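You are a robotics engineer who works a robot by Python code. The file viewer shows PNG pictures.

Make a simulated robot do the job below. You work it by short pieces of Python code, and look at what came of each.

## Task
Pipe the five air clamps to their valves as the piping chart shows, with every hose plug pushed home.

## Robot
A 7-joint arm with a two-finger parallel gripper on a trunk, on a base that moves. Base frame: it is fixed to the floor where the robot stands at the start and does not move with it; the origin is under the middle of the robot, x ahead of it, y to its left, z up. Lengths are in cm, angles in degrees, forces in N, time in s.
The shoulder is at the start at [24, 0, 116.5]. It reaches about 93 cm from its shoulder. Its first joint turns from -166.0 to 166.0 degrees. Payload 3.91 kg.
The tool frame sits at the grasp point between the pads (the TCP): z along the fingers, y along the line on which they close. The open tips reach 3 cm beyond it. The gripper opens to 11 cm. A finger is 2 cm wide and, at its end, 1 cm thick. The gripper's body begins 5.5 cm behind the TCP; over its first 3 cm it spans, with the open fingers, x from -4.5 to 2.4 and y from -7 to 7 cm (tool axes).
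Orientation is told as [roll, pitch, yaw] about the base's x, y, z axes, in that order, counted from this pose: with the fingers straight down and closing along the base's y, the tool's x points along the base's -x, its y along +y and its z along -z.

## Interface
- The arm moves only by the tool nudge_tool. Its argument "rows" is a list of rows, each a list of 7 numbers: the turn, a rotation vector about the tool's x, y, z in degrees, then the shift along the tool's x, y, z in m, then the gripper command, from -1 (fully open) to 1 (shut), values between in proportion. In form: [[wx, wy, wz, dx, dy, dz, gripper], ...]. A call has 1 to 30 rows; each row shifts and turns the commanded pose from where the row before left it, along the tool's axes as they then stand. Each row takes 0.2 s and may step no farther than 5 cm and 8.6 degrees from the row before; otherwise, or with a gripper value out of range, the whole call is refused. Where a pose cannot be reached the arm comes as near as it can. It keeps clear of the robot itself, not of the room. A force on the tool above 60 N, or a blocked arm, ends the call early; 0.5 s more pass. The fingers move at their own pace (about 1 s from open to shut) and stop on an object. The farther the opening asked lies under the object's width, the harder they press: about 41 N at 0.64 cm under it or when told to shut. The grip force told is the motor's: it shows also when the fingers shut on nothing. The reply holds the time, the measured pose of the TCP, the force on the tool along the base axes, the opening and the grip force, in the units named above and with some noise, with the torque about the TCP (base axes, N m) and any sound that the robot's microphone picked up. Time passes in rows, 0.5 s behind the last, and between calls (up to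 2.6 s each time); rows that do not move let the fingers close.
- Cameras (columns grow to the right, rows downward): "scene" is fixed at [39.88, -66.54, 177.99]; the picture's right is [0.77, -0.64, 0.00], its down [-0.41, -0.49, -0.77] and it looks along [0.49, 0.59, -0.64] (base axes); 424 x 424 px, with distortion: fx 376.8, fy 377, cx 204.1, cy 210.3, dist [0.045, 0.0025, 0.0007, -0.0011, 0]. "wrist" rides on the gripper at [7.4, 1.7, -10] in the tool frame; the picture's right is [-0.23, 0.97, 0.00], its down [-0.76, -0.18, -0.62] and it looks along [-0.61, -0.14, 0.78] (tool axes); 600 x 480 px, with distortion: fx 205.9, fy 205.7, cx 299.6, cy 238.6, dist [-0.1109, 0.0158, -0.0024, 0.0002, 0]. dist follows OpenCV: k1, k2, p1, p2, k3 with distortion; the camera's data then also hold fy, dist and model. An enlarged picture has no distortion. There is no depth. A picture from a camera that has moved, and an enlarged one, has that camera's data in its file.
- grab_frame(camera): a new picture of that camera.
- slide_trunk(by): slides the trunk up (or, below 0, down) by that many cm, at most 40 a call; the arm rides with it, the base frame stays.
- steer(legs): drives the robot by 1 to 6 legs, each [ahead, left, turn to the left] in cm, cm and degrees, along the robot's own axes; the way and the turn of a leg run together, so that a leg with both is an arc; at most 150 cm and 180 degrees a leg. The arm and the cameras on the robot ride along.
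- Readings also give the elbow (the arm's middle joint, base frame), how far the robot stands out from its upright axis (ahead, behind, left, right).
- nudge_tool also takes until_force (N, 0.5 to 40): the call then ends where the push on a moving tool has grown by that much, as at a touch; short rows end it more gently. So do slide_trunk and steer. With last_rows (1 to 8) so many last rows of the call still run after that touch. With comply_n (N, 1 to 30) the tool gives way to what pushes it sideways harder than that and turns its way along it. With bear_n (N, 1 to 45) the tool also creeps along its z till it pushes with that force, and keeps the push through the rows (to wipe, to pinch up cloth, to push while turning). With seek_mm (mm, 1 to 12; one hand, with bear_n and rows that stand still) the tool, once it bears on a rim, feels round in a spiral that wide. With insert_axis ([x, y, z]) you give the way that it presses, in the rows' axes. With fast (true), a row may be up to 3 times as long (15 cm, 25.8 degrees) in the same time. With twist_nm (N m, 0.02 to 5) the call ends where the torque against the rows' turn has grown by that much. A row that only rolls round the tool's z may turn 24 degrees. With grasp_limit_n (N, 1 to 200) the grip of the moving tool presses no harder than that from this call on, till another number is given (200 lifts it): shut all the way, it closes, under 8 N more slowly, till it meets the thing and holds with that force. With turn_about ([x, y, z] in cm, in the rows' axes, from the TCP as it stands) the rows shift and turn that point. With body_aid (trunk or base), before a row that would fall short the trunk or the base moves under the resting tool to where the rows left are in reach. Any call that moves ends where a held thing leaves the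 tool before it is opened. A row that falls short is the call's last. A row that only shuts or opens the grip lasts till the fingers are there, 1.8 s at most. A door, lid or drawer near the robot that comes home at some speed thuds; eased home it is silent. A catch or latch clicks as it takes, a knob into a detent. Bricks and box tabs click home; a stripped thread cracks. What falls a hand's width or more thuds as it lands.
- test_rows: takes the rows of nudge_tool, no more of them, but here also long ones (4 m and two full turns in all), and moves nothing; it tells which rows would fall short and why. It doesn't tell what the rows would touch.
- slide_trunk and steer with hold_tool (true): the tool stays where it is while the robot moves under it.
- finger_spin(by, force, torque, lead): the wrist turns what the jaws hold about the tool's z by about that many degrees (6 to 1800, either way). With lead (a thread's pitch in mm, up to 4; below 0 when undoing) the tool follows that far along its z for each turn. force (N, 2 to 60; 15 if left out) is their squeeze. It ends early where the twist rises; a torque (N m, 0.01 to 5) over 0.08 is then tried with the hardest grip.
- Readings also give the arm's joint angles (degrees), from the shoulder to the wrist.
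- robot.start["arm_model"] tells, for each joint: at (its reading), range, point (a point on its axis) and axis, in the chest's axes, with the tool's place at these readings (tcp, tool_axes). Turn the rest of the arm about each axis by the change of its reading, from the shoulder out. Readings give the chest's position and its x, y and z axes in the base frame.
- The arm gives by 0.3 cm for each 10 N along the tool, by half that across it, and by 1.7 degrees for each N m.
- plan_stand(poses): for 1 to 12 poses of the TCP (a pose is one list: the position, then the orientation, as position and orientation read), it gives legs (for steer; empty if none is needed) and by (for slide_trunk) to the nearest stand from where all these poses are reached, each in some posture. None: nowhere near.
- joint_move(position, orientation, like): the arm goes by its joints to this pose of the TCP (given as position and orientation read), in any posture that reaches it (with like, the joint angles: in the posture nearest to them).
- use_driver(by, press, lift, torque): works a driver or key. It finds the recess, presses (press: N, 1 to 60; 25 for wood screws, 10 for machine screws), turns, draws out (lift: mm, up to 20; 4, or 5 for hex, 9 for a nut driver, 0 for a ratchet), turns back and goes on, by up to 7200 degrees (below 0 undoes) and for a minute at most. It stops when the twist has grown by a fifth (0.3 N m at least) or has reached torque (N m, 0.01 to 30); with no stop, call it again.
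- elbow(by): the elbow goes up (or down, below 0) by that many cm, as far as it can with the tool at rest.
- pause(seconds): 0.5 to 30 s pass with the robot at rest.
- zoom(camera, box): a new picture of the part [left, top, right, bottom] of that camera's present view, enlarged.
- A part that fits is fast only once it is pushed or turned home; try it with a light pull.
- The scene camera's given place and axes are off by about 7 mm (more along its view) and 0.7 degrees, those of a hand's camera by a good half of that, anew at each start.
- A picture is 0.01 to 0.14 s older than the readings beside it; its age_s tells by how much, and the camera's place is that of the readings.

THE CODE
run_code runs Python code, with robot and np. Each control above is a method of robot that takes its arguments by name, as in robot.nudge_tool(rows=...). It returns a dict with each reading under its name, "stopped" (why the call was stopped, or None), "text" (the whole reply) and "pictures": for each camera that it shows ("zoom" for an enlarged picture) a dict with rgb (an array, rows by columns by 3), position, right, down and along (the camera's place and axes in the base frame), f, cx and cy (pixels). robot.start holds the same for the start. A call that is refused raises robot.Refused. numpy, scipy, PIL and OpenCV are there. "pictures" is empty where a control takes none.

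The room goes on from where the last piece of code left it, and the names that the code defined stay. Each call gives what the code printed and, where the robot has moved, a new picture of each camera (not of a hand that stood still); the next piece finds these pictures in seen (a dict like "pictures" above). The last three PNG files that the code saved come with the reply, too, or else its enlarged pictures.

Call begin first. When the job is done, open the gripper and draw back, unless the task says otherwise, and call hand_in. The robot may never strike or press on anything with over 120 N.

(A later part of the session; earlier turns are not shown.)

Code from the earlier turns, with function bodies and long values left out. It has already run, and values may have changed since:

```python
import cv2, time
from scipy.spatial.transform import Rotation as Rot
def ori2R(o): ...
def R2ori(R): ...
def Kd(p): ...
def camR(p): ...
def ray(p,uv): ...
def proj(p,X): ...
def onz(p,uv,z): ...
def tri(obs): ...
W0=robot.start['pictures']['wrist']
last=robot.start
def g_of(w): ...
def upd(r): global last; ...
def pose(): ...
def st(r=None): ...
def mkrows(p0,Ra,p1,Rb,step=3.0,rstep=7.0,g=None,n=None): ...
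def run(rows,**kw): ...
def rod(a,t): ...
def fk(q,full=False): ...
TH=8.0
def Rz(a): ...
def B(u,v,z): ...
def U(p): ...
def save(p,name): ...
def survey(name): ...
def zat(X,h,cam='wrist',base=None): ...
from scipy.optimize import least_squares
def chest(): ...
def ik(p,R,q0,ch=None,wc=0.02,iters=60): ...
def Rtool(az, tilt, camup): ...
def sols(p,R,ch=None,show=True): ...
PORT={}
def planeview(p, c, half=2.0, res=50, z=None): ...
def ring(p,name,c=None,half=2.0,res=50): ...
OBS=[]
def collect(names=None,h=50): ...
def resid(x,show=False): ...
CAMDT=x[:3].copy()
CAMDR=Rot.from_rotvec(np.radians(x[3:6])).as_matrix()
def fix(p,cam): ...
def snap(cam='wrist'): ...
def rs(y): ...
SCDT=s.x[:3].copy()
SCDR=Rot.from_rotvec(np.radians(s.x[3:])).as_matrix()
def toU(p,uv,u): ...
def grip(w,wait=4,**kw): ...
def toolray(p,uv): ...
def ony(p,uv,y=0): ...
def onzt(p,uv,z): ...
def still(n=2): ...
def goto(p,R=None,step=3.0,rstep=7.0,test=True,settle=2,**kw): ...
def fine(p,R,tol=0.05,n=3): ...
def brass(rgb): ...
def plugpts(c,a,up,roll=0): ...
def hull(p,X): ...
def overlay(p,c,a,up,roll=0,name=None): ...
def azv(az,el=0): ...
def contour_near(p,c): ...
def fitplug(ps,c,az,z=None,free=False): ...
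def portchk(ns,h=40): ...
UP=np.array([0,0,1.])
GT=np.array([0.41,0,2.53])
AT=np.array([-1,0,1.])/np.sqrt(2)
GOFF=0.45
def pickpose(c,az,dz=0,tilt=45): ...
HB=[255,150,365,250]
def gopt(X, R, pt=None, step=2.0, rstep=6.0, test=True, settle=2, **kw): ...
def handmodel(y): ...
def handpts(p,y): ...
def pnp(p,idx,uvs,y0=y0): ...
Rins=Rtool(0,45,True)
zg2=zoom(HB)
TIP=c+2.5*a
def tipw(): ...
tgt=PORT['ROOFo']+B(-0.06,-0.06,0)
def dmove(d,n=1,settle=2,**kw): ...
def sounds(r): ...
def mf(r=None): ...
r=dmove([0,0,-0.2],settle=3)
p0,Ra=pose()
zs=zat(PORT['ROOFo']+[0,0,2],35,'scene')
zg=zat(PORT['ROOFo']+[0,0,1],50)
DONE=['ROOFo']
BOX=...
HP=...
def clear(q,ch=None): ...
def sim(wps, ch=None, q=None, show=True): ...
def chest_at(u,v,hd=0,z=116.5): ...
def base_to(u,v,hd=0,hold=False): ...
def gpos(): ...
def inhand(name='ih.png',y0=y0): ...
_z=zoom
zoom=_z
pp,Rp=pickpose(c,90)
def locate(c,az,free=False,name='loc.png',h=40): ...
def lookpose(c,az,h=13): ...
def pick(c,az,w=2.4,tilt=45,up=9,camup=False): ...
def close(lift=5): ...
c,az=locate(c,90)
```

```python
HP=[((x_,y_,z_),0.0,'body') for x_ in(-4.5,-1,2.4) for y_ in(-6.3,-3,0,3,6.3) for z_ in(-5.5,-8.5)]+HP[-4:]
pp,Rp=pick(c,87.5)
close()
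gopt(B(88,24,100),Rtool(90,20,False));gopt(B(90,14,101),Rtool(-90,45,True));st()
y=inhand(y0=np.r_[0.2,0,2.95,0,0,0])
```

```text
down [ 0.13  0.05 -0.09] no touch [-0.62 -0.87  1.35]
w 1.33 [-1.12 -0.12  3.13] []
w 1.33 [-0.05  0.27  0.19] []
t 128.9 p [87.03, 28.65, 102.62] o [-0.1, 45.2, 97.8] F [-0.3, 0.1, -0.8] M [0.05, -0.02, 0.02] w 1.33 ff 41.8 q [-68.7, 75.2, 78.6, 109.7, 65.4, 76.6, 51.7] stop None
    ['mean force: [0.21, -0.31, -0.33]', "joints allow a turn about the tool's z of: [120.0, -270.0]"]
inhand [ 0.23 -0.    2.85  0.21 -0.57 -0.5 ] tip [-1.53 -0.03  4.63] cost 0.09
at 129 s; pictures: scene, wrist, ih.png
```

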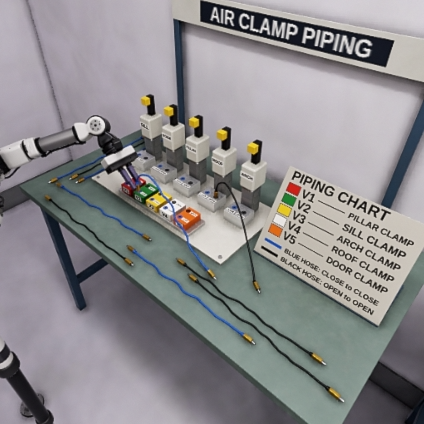

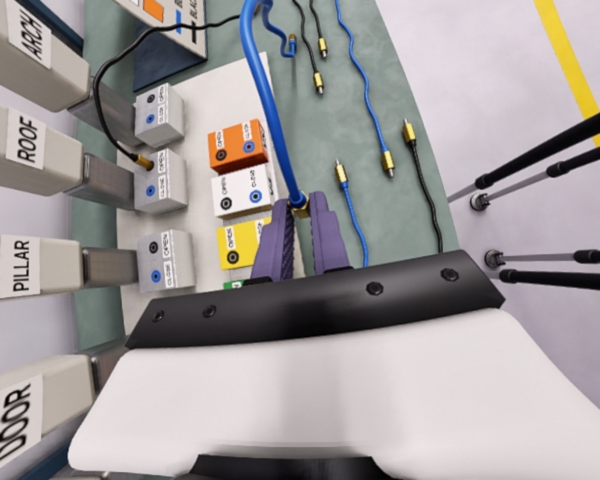

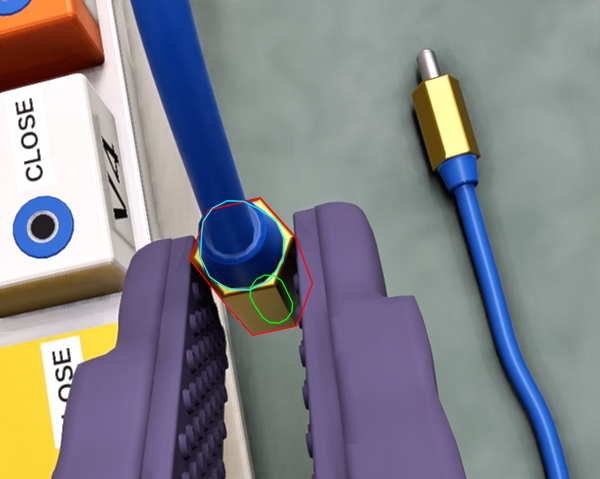

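```python
PC=B(-0.05,-0.05,0)
def Rins_for(y,az=0,camup=True):
    R=Rtool(az,45,camup);c_,a_=handmodel(y) if camup else handmodel1(y);aw=R@a_
    ax=np.cross(aw,-UP);return Rot.from_rotvec(ax*np.arcsin(min(1,np.linalg.norm(ax)))/max(1e-9,np.linalg.norm(ax))).as_matrix()@R
def over(n,y,az=0,h=2.0,meas=True):
    global TIP,Rins,tgt
    c_,a_=handmodel(y);TIP=c_+2.5*a_;Rins=Rins_for(y,az);tgt=PORT[n]+PC
    gopt(tgt+[0,0,h],Rins,TIP)
    if meas:
        y=inhand(y0=y);c_,a_=handmodel(y);TIP=c_+2.5*a_;Rins=Rins_for(y,az)
    print('over',n,U(tipw()-tgt),U(mf()),last['joint angles'],clear(last['joint angles']));return y
def enter():
    goto(tgt+[0,0,0.5]-Rins@TIP,Rins);fine(tgt+[0,0,0.5]-Rins@TIP,Rins,tol=0.06);e0=U(tipw()-tgt)
    p0,Ra=pose();r=run(mkrows(p0,Ra,p0+[0,0,-2.0],Ra,step=0.1),until_force=5);run(still(3))
    d=U(tipw()-tgt);print('enter from',e0,'to',d,U(mf()),sounds(r));return d[2]<-0.55
def press():
    snapd=False;log=[]
    for i in range(16):
        f=mf();r=dmove([np.clip(f[0]*0.015,-.06,.06),np.clip(f[1]*0.015,-.06,.06),-0.25 if f[2]<9 else -0.15],settle=3)
        log.append((round(U(tipw()-tgt)[2],2),round(mf()[2],1)))
        if sounds(r): print('SOUND',sounds(r));snapd=any('snap' in s_ for s_ in sounds(r))
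        if snapd or mf()[2]>24 or r['stopped']:break
    print('press',[(float(a),float(b)) for a,b in log],U(mf()));return snapd
def pulltest():
    dmove([0,0,-0.15],settle=3);z0=tipw()[2];f0=mf()[2];snd=[]
    for i in range(14):
        f=mf();r=dmove([np.clip(f[0]*0.01,-.05,.05),np.clip(f[1]*0.01,-.05,.05),0.3 if f[2]>4 else 0.1],settle=3);snd+=sounds(r)
        if mf()[2]<-3.2 or tipw()[2]-z0>0.35:break
    ok=mf()[2]<-3.2 and tipw()[2]-z0<0.2 and not snd
    print('seat',round(z0-tgt[2],2),'at',f0,'pull',U(mf()),'rise',round(tipw()[2]-z0,2),snd,'OK' if ok else 'FAIL')
    dmove([0,0,-0.2],settle=2);return ok
def release(n,w=2.6,back=5,upz=1.5):
    grip(w,3);p0,Ra=pose();goto(p0-Ra[:,2]*back+[0,0,upz],step=1.5);DONE.append(n);print('released',n,U(mf()),sounds(last))
    save(zat(PORT[n]+[0,0,1],55),'rel.png')
def plug(n,**kw):
    if not enter(): print('NOT IN HOLE');save(zoom(HB),'ih.png');return False
    if not press(): print('NO SNAP');save(zoom(HB),'ih.png');return False
    if not pulltest(): return False
    release(n,**kw);return True
gopt(B(104,6,101),Rtool(-25,45,True))
y=over('ROOFc',y,az=-8,h=3)
```

```text
inhand [ 0.35 -0.12  2.66 -0.09 -0.12 -1.32] tip [-1.42 -0.12  4.43] cost 0.26
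over ROOFc [-0.28 -0.17  3.09] [ 0.18  0.13 -0.49] [-34.1, 80.2, 87.1, 94.8, 136.2, 66.7, -58.4] (2.5, 'cam', 'top3')
at 134 s; pictures: scene, wrist, ih.png
```

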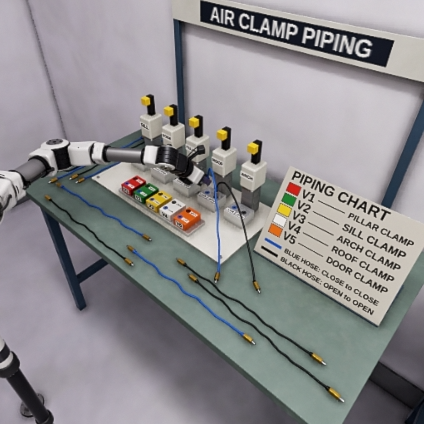

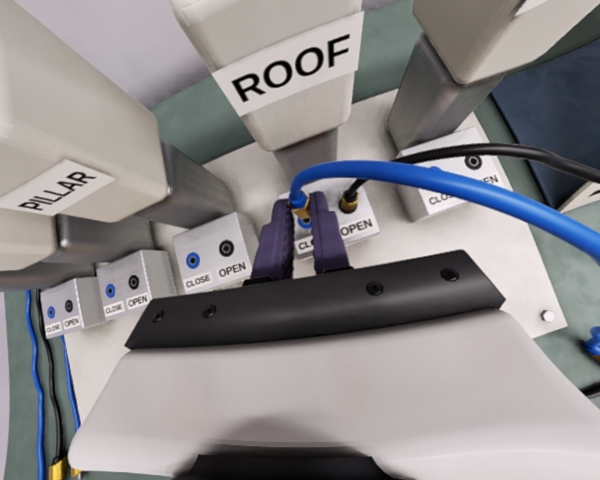

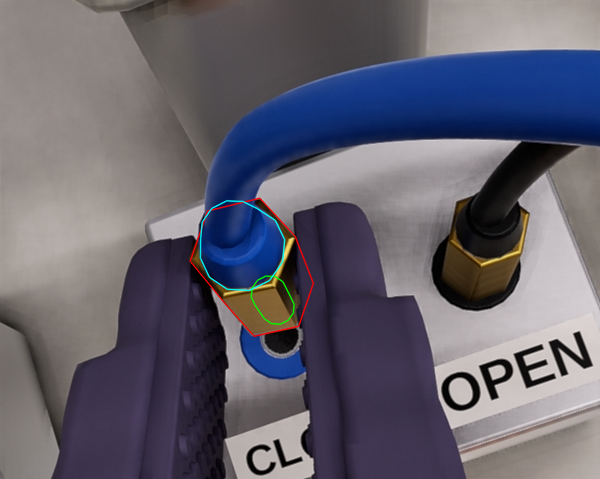

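```python
r=robot.grab_frame(camera='wrist');print(r.keys())
for i in range(3):
    r=upd(robot.nudge_tool(rows=still(1)));p=fix(r['pictures']['wrist'],'wrist') if 'wrist' in r['pictures'] else snap();P,R=pose()
    print(np.round(R.T@(p['position']-P),3),np.round(R.T@p['along'],4),P,list(r['pictures']))
q=snap();print(np.round(R.T@(q['position']-P),3),q['position'])
q=snap();print(np.round(R.T@(q['position']-P),3),q['position'])
Pw=fix(W0,'wrist');P=np.array(robot.start['position']);R=ori2R(robot.start['orientation']);print(R.T@(Pw['position']-P),R.T@camR(Pw))
```

```text
dict_keys(['stopped', 'text', 'taken', 'pictures'])
[  7.39   1.45 -10.16] [-0.6  -0.14  0.78] [109.56  18.88  97.9 ] []
[  7.39   1.45 -10.16] [-0.6  -0.14  0.78] [109.56  18.88  97.91] []
[  7.39   1.45 -10.16] [-0.6  -0.14  0.78] [109.56  18.88  97.91] []
[  7.39   1.45 -10.16] [107.66  17.53 110.34]
[  7.39   1.45 -10.16] [107.66  17.53 110.34]
[  7.23   1.69 -10.05] [[-0.23 -0.76 -0.6 ]
 [ 0.97 -0.18 -0.14]
 [-0.   -0.62  0.78]]
at 135 s; pictures: scene, wrist
```

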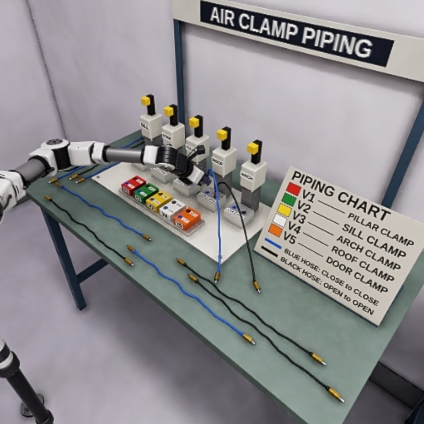

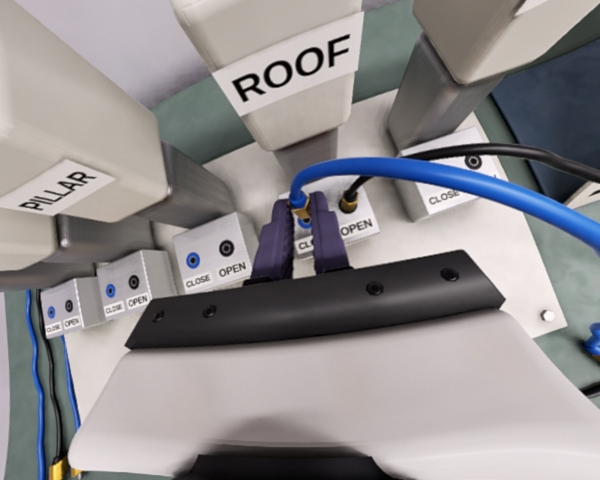

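```python
seenv=set();MP=[];MR=[]
for o in OBS:
    if o['vid'] in seenv: continue
    seenv.add(o['vid']);MP.append(o['R'].T@(o['o']-o['P']));MR.append(o['R'].T@o['cR'])
Rm=Rot.from_matrix(MR).mean()
for a_,b_ in zip(MP,MR):print(a_,np.degrees((Rot.from_matrix(b_)*Rm.inv()).as_rotvec()))
print(np.mean(MP,0))
portchk(['PILLARc','PILLARo','DOORc'])
q=robot.grab_frame(camera='wrist')['pictures']['wrist'];P,R=pose();print(R.T@(q['position']-P),np.degrees((Rot.from_matrix(R.T@camR(q))*Rm.inv()).as_rotvec()))
```

```text
[  7.3    1.68 -10.09] [-0.04 -0.06  0.06]
[  7.33   1.71 -10.2 ] [ 0.06  0.14 -0.07]
[  7.35   1.72 -10.06] [ 0.08  0.01 -0.08]
[  7.43   1.71 -10.03] [-0.1   0.06  0.  ]
[  7.42   1.64 -10.07] [-0.15 -0.17  0.04]
[ 7.44  1.68 -9.96] [-0.03 -0.07  0.09]
[ 7.39  1.77 -9.91] [0.01 0.07 0.02]
[ 7.47  1.78 -9.99] [ 0.08  0.02 -0.03]
[ 7.47  1.78 -9.99] [ 0.09  0.02 -0.03]
[  7.4    1.72 -10.03]
PILLARc [-0.14  0.11  0.  ]
PILLARo [-0.14  0.08  0.  ]
DOORc [-0.16  0.16  0.  ]
[  7.55   1.6  -10.15] [ 0.02 -0.03 -0.06]
at 135 s; pictures: 321_zoom.png, 322_zoom.png, 323_zoom.png
```

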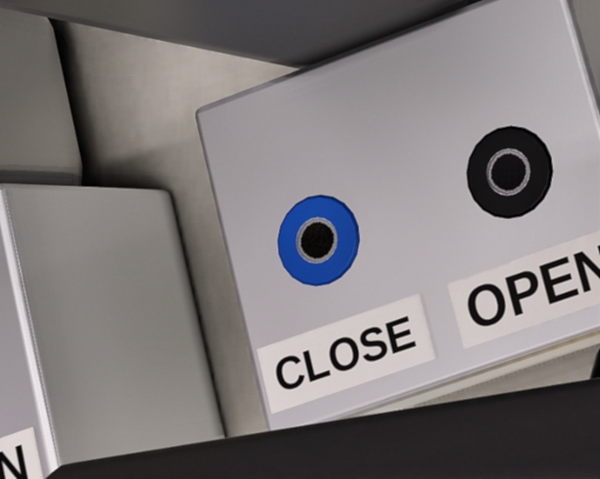

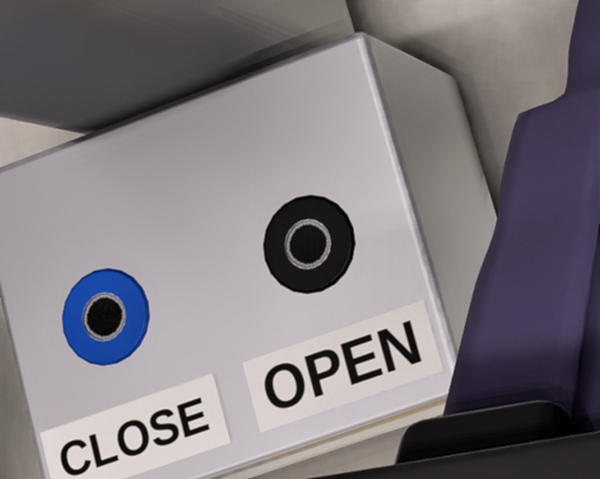

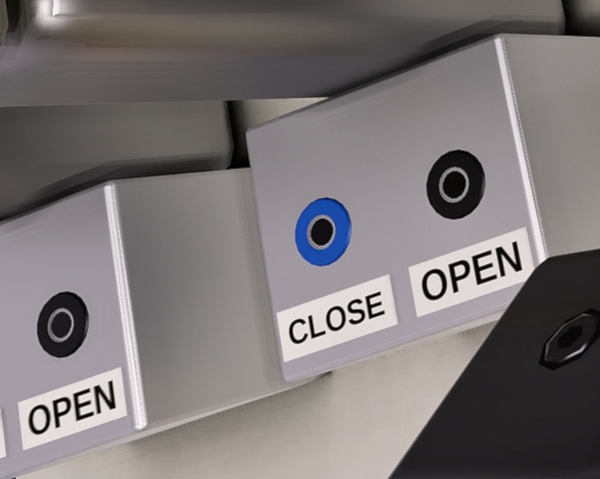

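```python
MPm=np.array([7.4,1.71,-10.02]);MRm=Rm.as_matrix()
def fix(p,cam,mount=False):
    p=dict(p);P,R=pose();c=camR(p);pos=np.array(p['position'])
    if cam=='wrist':
        if mount: pos=P+R@MPm;c=R@MRm
        else:
            pos=(pos+P+R@MPm)/2;c=Rot.from_matrix([c,R@MRm]).mean().as_matrix()
    dt,dR=(CAMDT,CAMDR) if cam=='wrist' else (SCDT,SCDR)
    p['position']=pos+c@dt;c=c@dR
    p['right'],p['down'],p['along']=c.T;p['cam']=cam;p['tcp'],p['R']=P,R;return p
def zoom(box,cam='wrist'): return fix(robot.zoom(camera=cam,box=[int(round(b)) for b in box])['pictures']['zoom'],cam,mount=(box is HB))
PC=B(-0.04,-0.02,0)
y=over('ROOFc',np.r_[0.23,0,2.85,0,0,0],az=-8,h=2)
plug('ROOFc',w=2.4)
```

```text
inhand [ 0.21 -0.01  2.81 -0.03 -0.28 -0.4 ] tip [-1.55 -0.03  4.58] cost 0.12
over ROOFc [0.11 0.07 2.15] [-0.28  0.06 -0.51] [-34.0, 79.6, 87.8, 94.2, 137.6, 66.2, -58.8] (2.4, 'cam', 'top3')
enter from [0.03 0.02 0.5 ] to [ 0.04  0.19 -0.44] [ 0.2  -0.62  0.35] []
NOT IN HOLE
at 143 s; pictures: scene, wrist, ih.png
```

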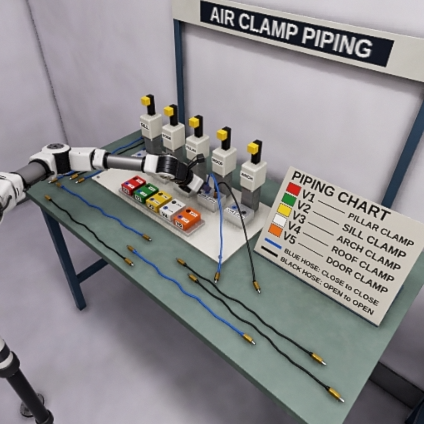

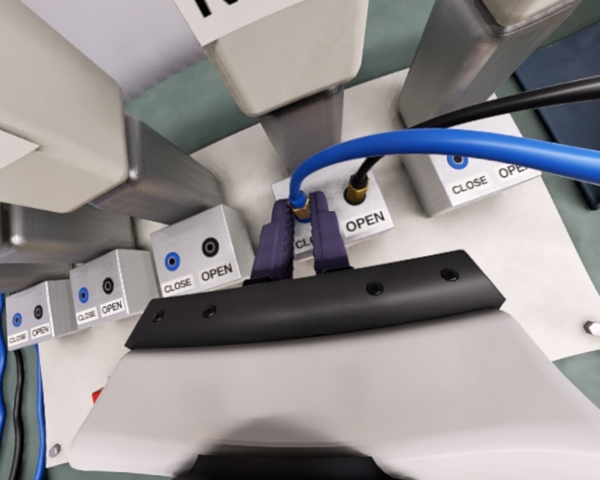

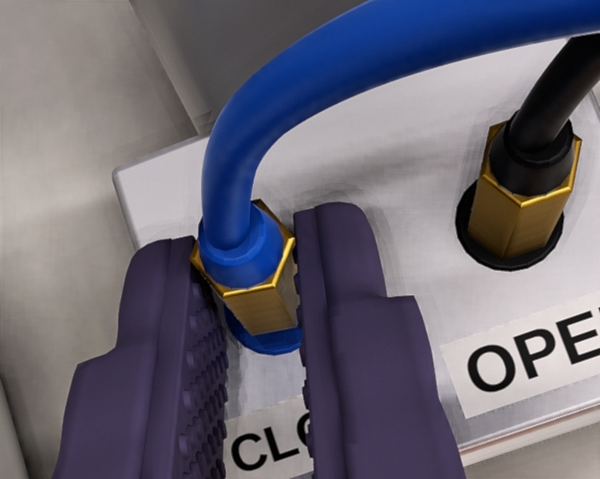

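```python
for i in range(8):
    f=mf();r=dmove([np.clip(f[0]*0.025,-.08,.08),np.clip(f[1]*0.025,-.08,.08),-0.12],settle=3);print(U(tipw()-tgt),U(mf()),sounds(r))
    if mf()[2]>6:break
save(zoom(HB),'ih.png')
```

```text
[ 0.04  0.18 -0.44] [-1.2  -1.39  2.06] []
[ 0.05  0.19 -0.44] [ 0.21 -1.42  3.51] []
[ 0.1   0.02 -0.54] [ 0.43 -1.51  3.12] []
[ 0.09  0.02 -0.56] [-1.54 -0.36  3.87] []
[ 0.01  0.   -0.69] [-2.41 -0.07  6.46] []
at 148 s; pictures: scene, wrist, ih.png
```

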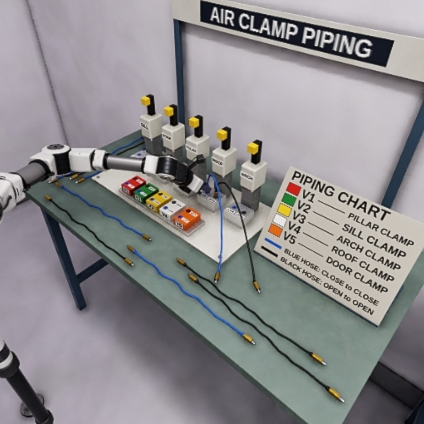

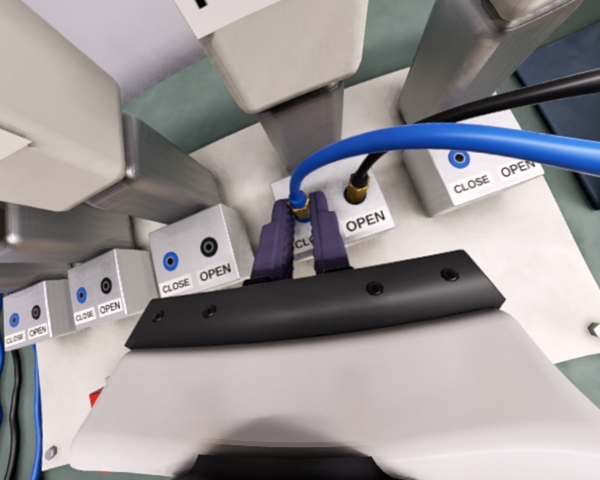

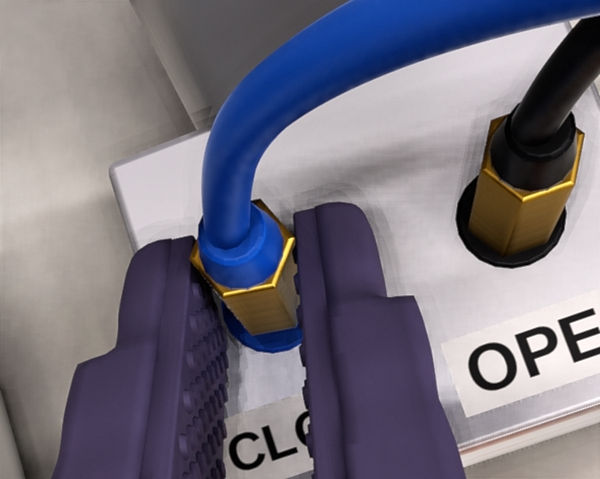

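```python
if press() and pulltest(): release('ROOFc',w=2.4)
```

```text
SOUND ['heard: snap']
press [(-0.63, 8.2), (-0.83, 11.2), (-1.07, 10.5)] [-1.22  0.83 10.52]
seat -1.21 at 9.5 pull [ 1.6   1.95 -3.87] rise 0.09 [] OK
released ROOFc [-0.33 -0.41  0.09] []
at 159 s; pictures: scene, wrist, rel.png
```

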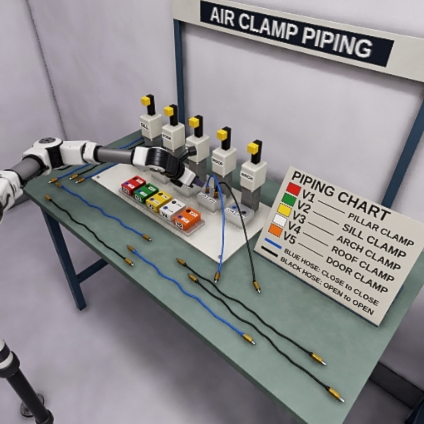

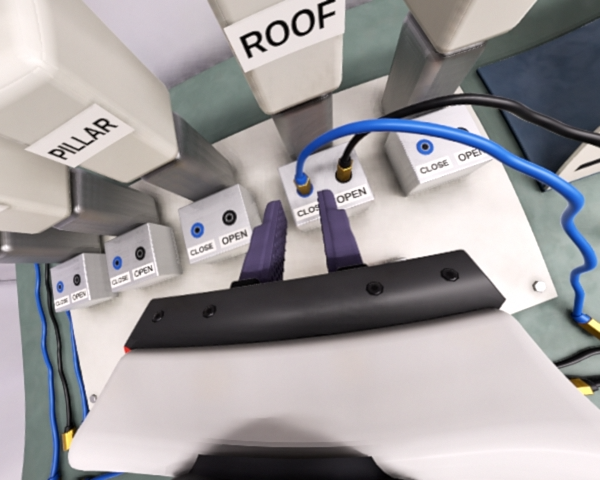

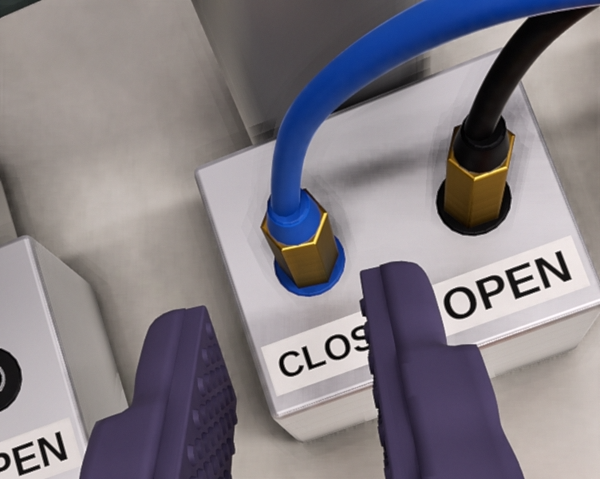

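```python
gopt(B(98,0,108),Rtool(-20,30,True))
gopt(B(92,-24,108),Rtool(-40,20,True));st()
save(zat(B(100,-18,90),70,'scene'),'s.png')
def topview(p,u0,u1,v0,v1,z=85.8,res=12,name='top.png'):
    nu,nv=int((u1-u0)*res),int((v1-v0)*res);gy,gx=np.mgrid[0:nu,0:nv]
    X=np.c_[u1-(gy.ravel()+.5)/res,v1-(gx.ravel()+.5)/res,np.full(nu*nv,z)]@Rz(TH).T
    uv=proj(p,X).reshape(nu,nv,2).astype(np.float32)
    im=cv2.remap(np.ascontiguousarray(p['rgb']),uv[...,0],uv[...,1],cv2.INTER_CUBIC)
    for u in range(int(np.ceil(u0/10))*10,int(u1)+1,10):
        yy=int((u1-u)*res);cv2.line(im,(0,yy),(12,yy),(255,0,0),1);cv2.putText(im,str(u),(14,yy+4),0,.4,(255,0,0),1)
        for v in range(int(np.ceil(v0/10))*10,int(v1)+1,10): cv2.drawMarker(im,(int((v1-v)*res),yy),(255,0,0),0,6,1)
    for v in range(int(np.ceil(v0/10))*10,int(v1)+1,10): cv2.putText(im,str(v),(int((v1-v)*res)-10,12),0,.4,(255,0,0),1)
    save(im,name)
topview(zoom([130,0,470,270]),75,118,-50,5)
```

```text
t 164.1 p [93.42, -10.61, 110.5] o [-0.1, 20.0, 147.7] F [0.6, -0.3, 0.6] M [-0.01, -0.01, 0.04] w 2.46 ff 0.2 q [-2.0, 96.5, 77.8, 88.0, 98.3, 88.4, -45.4] stop None
    ['mean force: [-0.04, -0.51, 0.11]', "joints allow a turn about the tool's z of: [210.0, -140.0]"]
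at 164 s; pictures: scene, wrist, s.png, top.png
```

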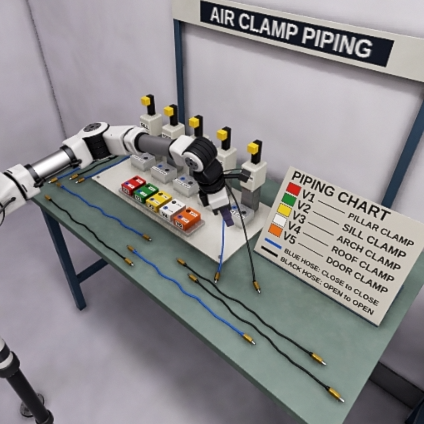

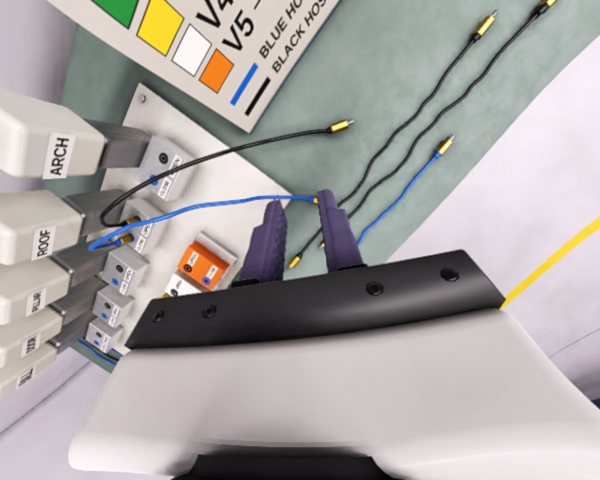

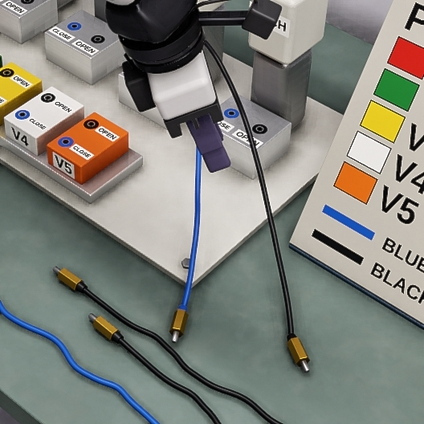

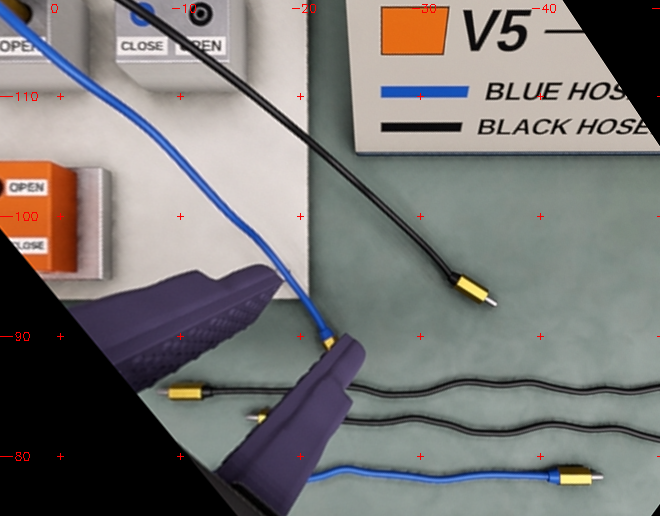

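```python
sb=snap('scene')
def toV(p,uv,v_):
    o,v=ray(p,uv);o=U(o);v=U(v);return o+v*(v_-o[1])/v[1]
print(toV(sb,(292,166),-24.5),toV(sb,(255,249),-24.5),U(onz(sb,(378,326),85.3)))
for k in('chart','chart2','chart3'):BOX.pop(k)
for i in range(8): BOX[f'chart{i}']=([105+i*1.3,-68,85],[122,-24,88+i*3])
c,az=locate(B(93.7,-34.3,85.82),-126,free=True)
pp,Rp=pickpose(c,az)
W=[(pp+Rp@GT+[0,0,9],Rp),(pp+Rp@GT,Rp),(B(92,-28,101),Rtool(az,20,False)),(B(92,-18,103),Rtool(30,45,True)),(B(96,6,99),Rtool(0,45,True)),(PORT['V4o']+[0,0,1.5],Rtool(0,45,True))]
for bv in(18,0,-10):
    print(bv);ch=chest_at(20.5,bv);q=ik(*pose(),last['joint angles'],ch)[0];sim(W,ch,q)
```

```text
[122.28 -24.5  110.74] [106.58 -24.5   85.19] [105.9  -66.62  85.3 ]
plug [ 93.85 -34.27  85.97] az -124.5 el 6.5 roll -2 err 0.019
18
  sim [ 94. -34.  95.] [  15.   82.   79.   37.   60.   78. -103.] margin 25 err 0.0 (2.5, 'cam', 'chart3') elb [ 78.   5. 112.]
  sim [ 94. -34.  86.] [ 20.  76.  80.  27.  60.  76. -93.] margin 25 err 0.0 (-0.1, 'cam', 'chart1') elb [ 76.   3. 108.]
  sim [ 92. -28. 101.] [   7.   96.   89.   61.   69.   83. -123.] margin 28 err 0.0 (2.0, 'cam', 'chart2') elb [ 80.  10. 120.]
  sim [ 92. -18. 103.] [  10.  110.  107.   91.  105.  101. -127.] margin 14 err 0.0 (13.2, 'cam', 'top4') elb [ 78.   9. 128.]
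  sim [96.  6. 99.] [-45. 100.  97. 130. 133.  77. -94.] margin 14 err 0.0 (13.6, 'body', 'valves') elb [ 72.  41. 122.]
  sim [101.   9.  92.] [-45.  93. 105. 120. 142.  69. -90.] margin 22 err 0.0 (5.1, 'body', 'valves') elb [ 72.  41. 118.]
0
  sim [ 94. -34.  95.] [ -17.   83.   88.   72.   55.   75. -105.] margin 25 err 0.0 (2.5, 'cam', 'chart3') elb [ 80.   7. 112.]
  sim [ 94. -34.  86.] [-15.  76.  91.  68.  58.  72. -99.] margin 41 err 0.0 (-0.1, 'cam', 'chart1') elb [ 79.   6. 107.]
  sim [ 92. -28. 101.] [ -22.   98.   89.   88.   65.   80. -121.] margin 26 err 0.0 (2.0, 'cam', 'chart2') elb [ 79.  10. 122.]
  sim [ 92. -18. 103.] [ -20.  111.   99.  119.  111.  100. -128.] margin 13 err 0.0 (13.2, 'cam', 'top4') elb [ 77.   9. 129.]
  sim [96.  6. 99.] [-76.  94.  95. 132. 132.  62. -70.] margin 12 err 0.0 (13.6, 'body', 'valves') elb [ 57.  34. 119.]
  sim [101.   9.  92.] [-73.  86. 101. 121. 139.  57. -64.] margin 20 err 0.0 (5.1, 'body', 'valves') elb [ 59.  33. 113.]
-10
  sim [ 94. -34.  95.] [ -30.   85.   91.   80.   51.   78. -100.] margin 26 err 0.0 (2.5, 'cam', 'chart3') elb [ 77.   5. 113.]
  sim [ 94. -34.  86.] [-28.  77.  95.  76.  56.  74. -94.] margin 39 err 0.0 (-0.1, 'cam', 'chart1') elb [ 77.   4. 108.]
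  sim [ 92. -28. 101.] [ -36.   99.   89.   96.   63.   81. -115.] margin 25 err 0.0 (2.0, 'cam', 'chart2') elb [ 75.   8. 122.]
  sim [ 92. -18. 103.] [ -38.  109.   95.  130.  117.   98. -122.] margin 15 err 0.0 (13.2, 'cam', 'top4') elb [ 73.   8. 128.]
  sim [96.  6. 99.] [-88.  92.  93. 127. 124.  53. -51.] margin 11 err 0.0 (13.6, 'body', 'valves') elb [ 49.  26. 117.]
  sim [101.   9.  92.] [-83.  84.  99. 115. 130.  49. -46.] margin 26 err 0.0 (5.1, 'body', 'valves') elb [ 52.  25. 112.]
at 164 s; pictures: loc.png
```

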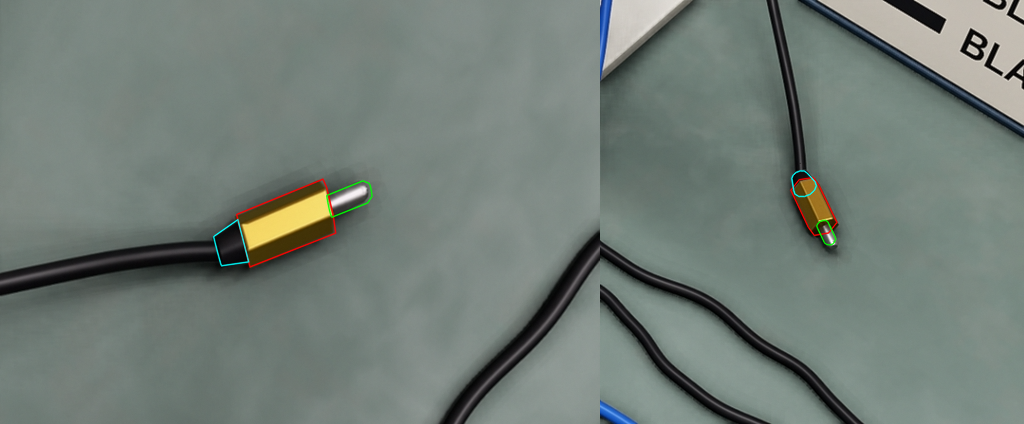

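```python
for i in range(9): BOX[f'chart{i}']=([105.3+i*1.85,-68,85],[124,-24,85.3+(i+.5)*3])
base_to(20.5,4)
c[2]=85.85
def prepick(c,az,w=2.6,tilt=45,up=9,h=1.6):
    pp,R=pickpose(c,az,tilt=tilt)
    if abs(last['width']-w)>0.15: grip(w,2)
    gopt(pp+[0,0,up],R,np.zeros(3));goto(pp+[0,0,h],R,step=1.5);fine(pp+[0,0,h],R,tol=0.07,n=2)
    print('pre',U(mf()),last['joint angles'],clear(last['joint angles']));return pp,R
def down(pp,R):
    p0,Ra=pose();r=run(mkrows(p0,Ra,pp+[0,0,0.4],R,step=0.3)+mkrows(pp+[0,0,0.4],R,pp+[0,0,-0.3],R,step=0.1),until_force=2.5)
    run(still(3));print('down',U(pose()[0]-pp),'touch' if r['stopped'] else 'no touch',U(mf()))
def chk(c,az,name='loc.png',el=0):
    p=zat(c,45);overlay(p,c,azv(az,el),UP,0,name);return p
pp,Rp=prepick(c,-116,w=2.8,h=1.2)
p=chk(c,az)
```

```text
base [20.71  3.56] 0.3
pre [ 0.01  0.05 -0.02] [-12.8, 64.8, 75.0, 71.7, 78.1, 74.2, -113.8] (3.2, 'cam', 'chart1')
at 177 s; pictures: scene, wrist, loc.png
```

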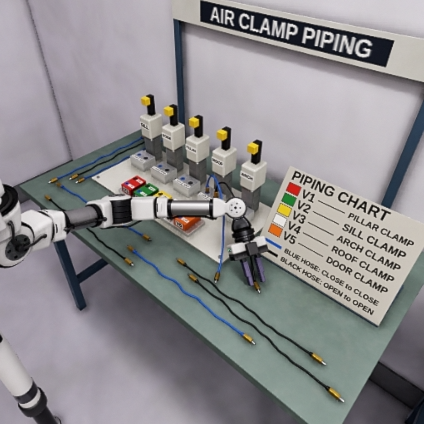

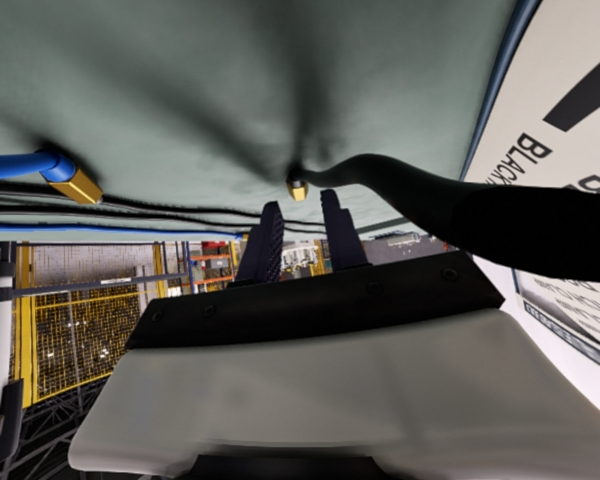

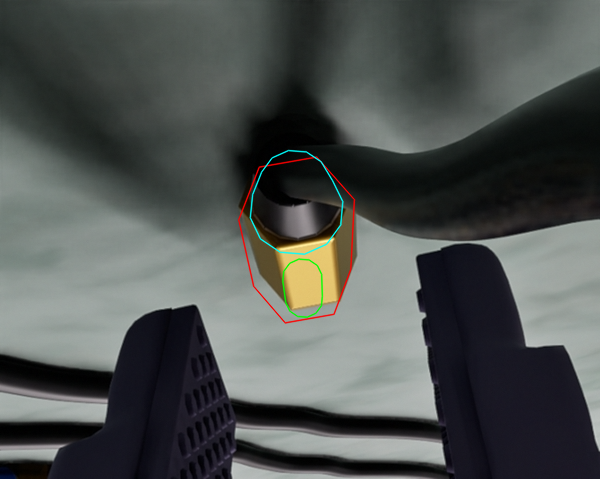

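```python
down(pp,Rp);close(6)
Y0=np.r_[0.22,0,2.85,0,0,0]
y=inhand(y0=Y0)
gopt(B(90,-26,101),Rtool(-116,15,False));st()
gopt(B(90,-19,103),Rtool(30,45,True));st()
save(zat(B(100,-10,97),70,'scene'),'s.png')
```

```text
down [ 0.04  0.12 -0.05] touch [-0.06 -0.01  0.06]
w 1.31 [0.01 0.02 0.23] []
w 1.31 [-0.13 -0.52 -0.19] []
inhand [ 0.16  0.    2.88 -0.52  0.19  0.12] tip [-1.62  0.01  4.64] cost 0.57
t 185.0 p [93.1, -12.87, 103.48] o [0.3, -14.6, -107.8] F [0.0, 0.2, 0.4] M [-0.01, -0.03, 0.01] w 1.31 ff 40.5 q [-18.2, 87.9, 78.0, 93.3, 82.0, 90.9, -139.9] stop None
    ['mean force: [-0.41, 0.44, -0.32]', "joints allow a turn about the tool's z of: [310.0, -30.0]"]
t 188.1 p [90.03, -7.71, 104.56] o [0.2, 44.7, -142.0] F [-0.2, -0.2, 0.0] M [0.03, 0.04, 0.0] w 1.31 ff 40.8 q [-11.4, 111.1, 100.1, 116.2, 108.2, 102.2, -131.9] stop None
    ['mean force: [-0.45, -0.04, -0.52]', "joints allow a turn about the tool's z of: [300.0, -40.0]"]
at 188 s; pictures: scene, wrist, ih.png, s.png
```

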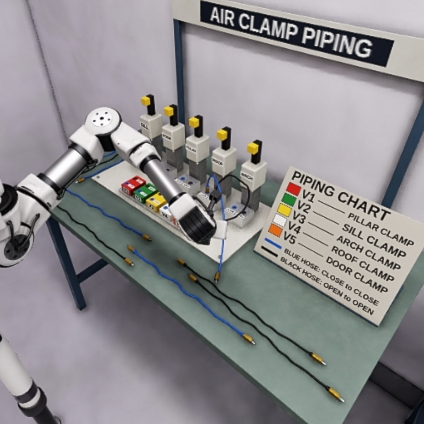

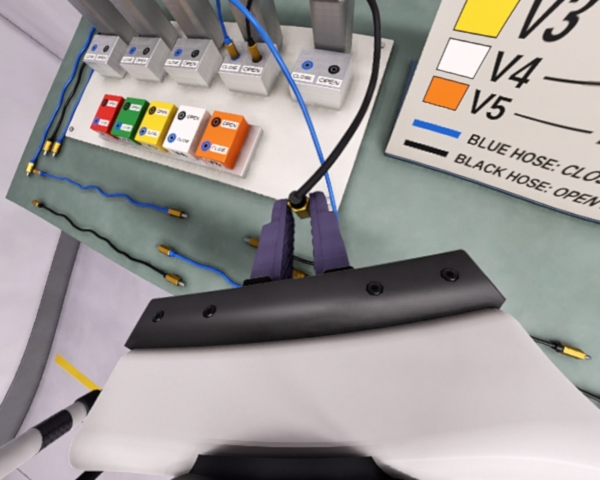

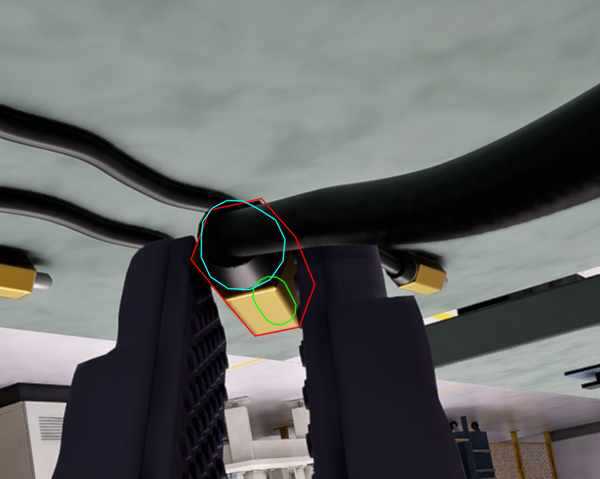

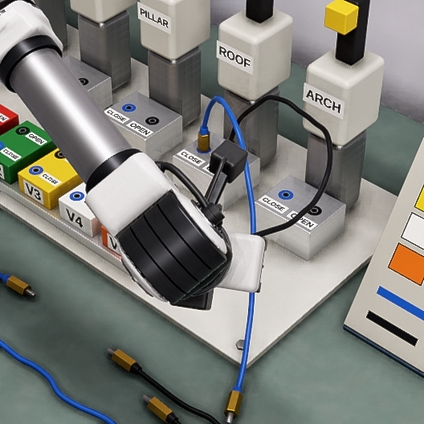

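```python
y=inhand(y0=Y0)
gopt(B(94,4,101),Rtool(5,45,True))
y=over('V4o',y,az=0,h=2.5,meas=False)
save(zat(B(105,3,97),60,'scene'),'s.png')
```

```text
inhand [ 0.12 -0.01  2.93  0.04  0.67 -1.13] tip [-1.65  0.02  4.7 ] cost 0.28
over V4o [-0.12  0.11  2.53] [ 0.02  0.35 -0.72] [-65.2, 102.3, 104.5, 123.5, 134.8, 53.6, -79.1] (8.6, 'body', 'valves')
at 193 s; pictures: scene, wrist, ih.png, s.png
```

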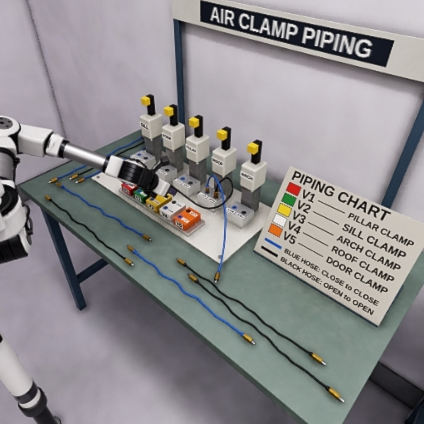

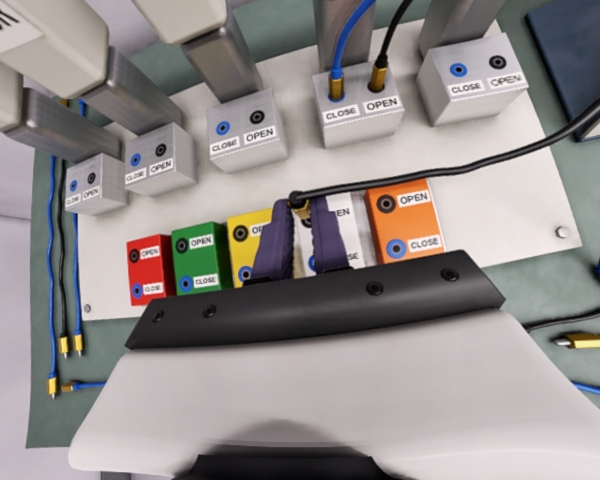

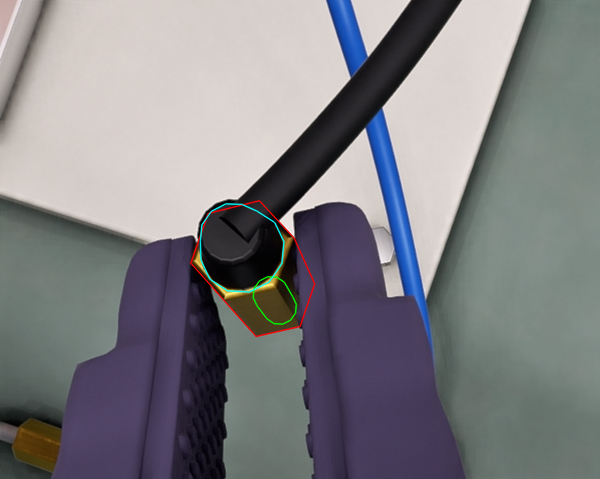

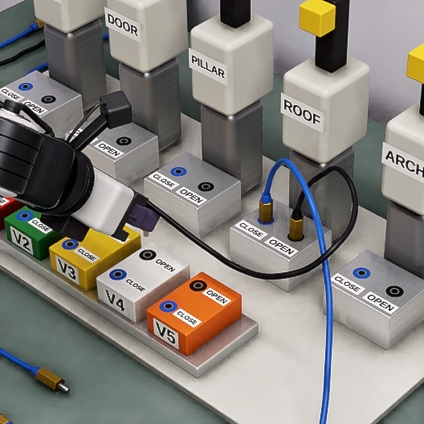

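```python
def enter():
    goto(tgt+[0,0,0.5]-Rins@TIP,Rins);fine(tgt+[0,0,0.5]-Rins@TIP,Rins,tol=0.06);e0=U(tipw()-tgt)
    p0,Ra=pose();r=run(mkrows(p0,Ra,p0+[0,0,-2.0],Ra,step=0.1),until_force=5);run(still(3))
    d=U(tipw()-tgt);print('enter from',e0,'to',d,U(mf()),sounds(r));return d[2]<-0.35
plug('V4o')
gopt(B(92,6,106),Rtool(0,35,True))
save(zat(B(105,0,92),55,'scene'),'s.png')
```

```text
enter from [-0.1   0.03  0.53] to [-0.01 -0.   -0.44] [-1.66 -0.71 -2.61] []
SOUND ['heard: snap']
press [(-0.46, 2.6), (-0.72, 5.1), (-0.68, 7.9), (-0.81, 11.0), (-0.84, 12.4), (-1.28, 9.4)] [0.59 0.97 9.41]
seat -1.32 at 11.49 pull [-0.79  0.02 -3.31] rise -0.0 [] OK
released V4o [-0.35  0.21  0.16] []
at 216 s; pictures: scene, wrist, rel.png, s.png
```

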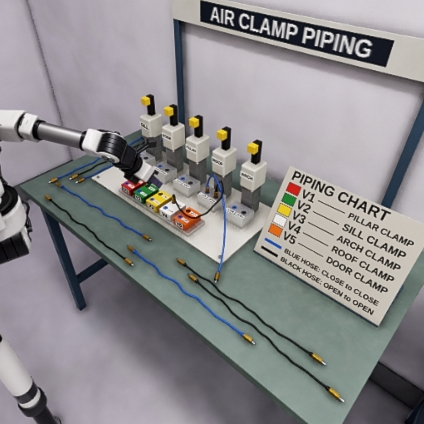

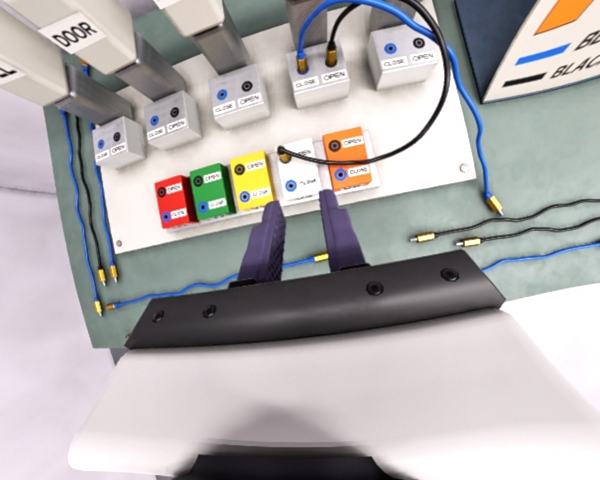

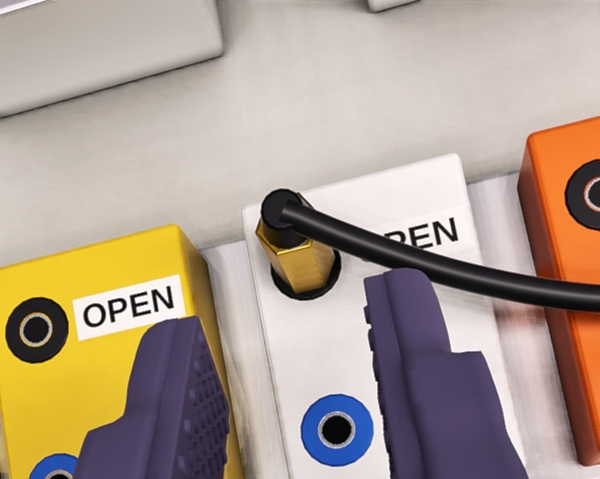

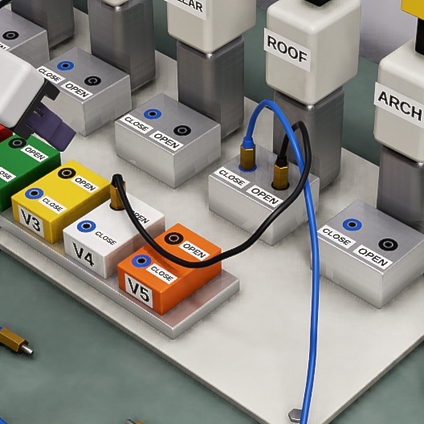

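```python
gopt(B(90,6,112),Rtool(0,25,True))
base_to(30,52);st()
gopt(B(118,57,108),Rtool(0,35,True));st();print(clear(last['joint angles']))
topview(zoom([130,0,470,270]),105,145,35,75)
```

```text
base [29.64 52.28] 0.7
t 222.3 p [89.15, 68.29, 114.24] o [0.0, 24.8, -171.6] F [0.1, 0.7, 1.0] M [-0.04, 0.01, -0.02] w 2.65 ff 0.0 q [-71.3, 109.4, 71.9, 125.7, 85.1, 79.4, -59.4] stop None
t 224.9 p [107.26, 72.66, 110.01] o [0.2, 35.0, -171.8] F [-0.4, -0.1, 0.0] M [-0.03, -0.02, 0.05] w 2.65 ff 0.1 q [-54.8, 103.2, 86.5, 99.0, 102.1, 66.9, -49.4] stop None
    ['mean force: [0.32, 0.14, -0.15]', "joints allow a turn about the tool's z of: [220.0, -160.0]"]
(8.6, 'body', 'top0')
at 225 s; pictures: scene, wrist, top.png
```

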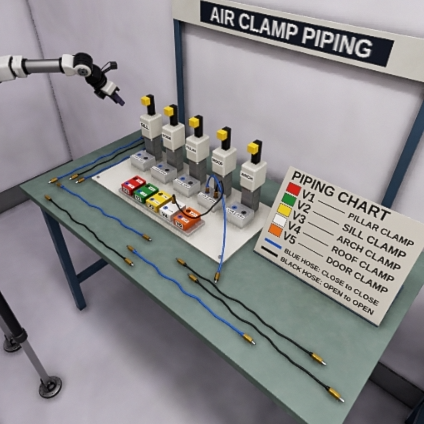

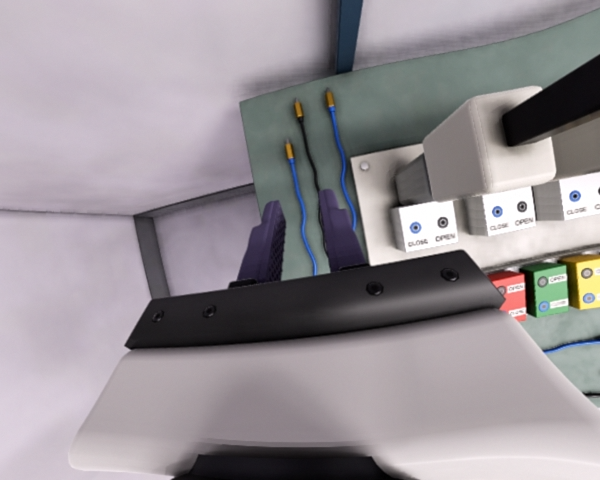

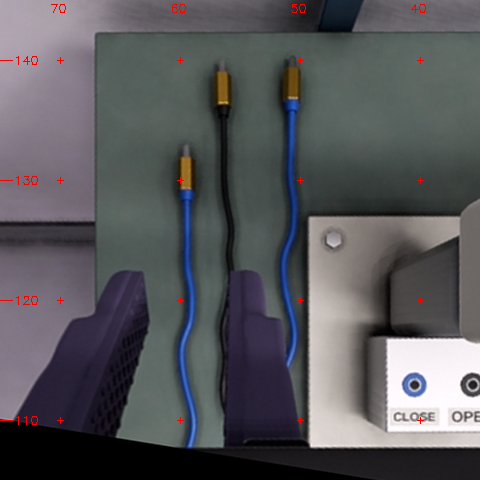

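```python
BOX['postL']=([142,44,60],[147,50,170]);BOX['postR']=([142,-50,60],[147,-44,170]);BOX['head']=([140,-55,135],[147,55,170]);BOX['table']=([71,-70,80],[142.3,67,85.1])
gopt(B(130,57,102),Rtool(0,35,True));print(clear(last['joint angles']))
cB4,aB4=locate(B(130.5,59.5,85.82),0,name='l1.png');cK5,aK5=locate(B(137.5,56.4,85.82),0,name='l1.png');cB5,aB5=locate(B(138,50.7,85.82),0,name='l1.png')
pp,Rp=pickpose(cB5,-10)
out=sols(B(115,58,112),Rtool(0,20,False))
W=[(pp+Rp@GT+[0,0,9],Rp),(pp+Rp@GT,Rp),(B(128,56,100),Rtool(0,20,False)),(B(106,56,104),Rtool(150,0,True)),(B(102,45,104),Rtool(75,25,True)),(B(102,34,104),Rtool(10,45,True)),(B(108,20,101),Rtool(0,45,True)),(PORT['PILLARc']+[0,0,1.5],Rtool(0,45,True))]
for q,m,_ in out:
    if q[5]<0 and q[2]>0: print(q);sim(W,q=q)
```

```text
(7.3, 'body', 'cl0')
plug [130.33  59.43  85.82] az 0.1 el 0 roll -4 err 0.009
plug [137.33  56.44  85.82] az 1.1 el 0 roll -6 err 0.011
plug [137.75  50.68  85.82] az -0.5 el 0 roll 2 err 0.007
    [-50.  99.  78.  88. -87. -86. -39.] m 25 elb [ 79.  78. 123.]
    [-50. 101.  80.  88.  92.  85. 141.] m 23 elb [ 79.  78. 124.]
    [ 40. 100. -79.  88.  85. -88.  50.] m 24 elb [ 83.  33. 124.]
    [  40.  102.  -81.   88.  -94.   86. -130.] m 22 elb [ 83.  33. 125.]
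[-49.83  99.32  78.18  88.4  -86.52 -86.4  -38.87]
  sim [137.  51.  95.] [-25.  80.  79.  50. -63. -48. -18.] margin 27 err 0.0 (3.8, 'body', 'cl0') elb [ 87.  65. 111.]
  sim [137.  51.  86.] [-22.  73.  80.  44. -60. -41. -16.] margin 42 err 0.0 (2.1, 'cam', 'table') elb [ 87.  63. 107.]
  sim [128.  56. 100.] [-29.  87.  75.  55. -71. -82. -24.] margin 33 err 0.0 (4.4, 'wrist', 'cl0') elb [ 87.  67. 116.]
  sim [106.  56. 104.] [ -51.  100.   84.   95. -101.  -95.  -14.] margin 20 err 0.0 (6.4, 'body', 'cl0') elb [ 78.  78. 124.]
  sim [102.  45. 104.] [ -32.  111.   94.  105.  -95. -101.   35.] margin 13 err 0.0 (3.7, 'body', 'top0') elb [ 84.  68. 129.]
  sim [102.  34. 104.] [-29. 106.  93. 126. -58. -92.  71.] margin 13 err 0.0 (7.7, 'body', 'top0') elb [ 85.  67. 126.]
  sim [108.  20. 101.] [-10.  97.  96. 104. -51. -87.  83.] margin 20 err 0.0 (7.9, 'cam', 'top2') elb [ 89.  56. 121.]
  sim [114.  16.  92.] [ -3.  87. 100.  87. -42. -79.  87.] margin 30 err 0.0 (2.2, 'cam', 'top2') elb [ 90.  51. 115.]
at 227 s; pictures: scene, wrist, l1.png
```

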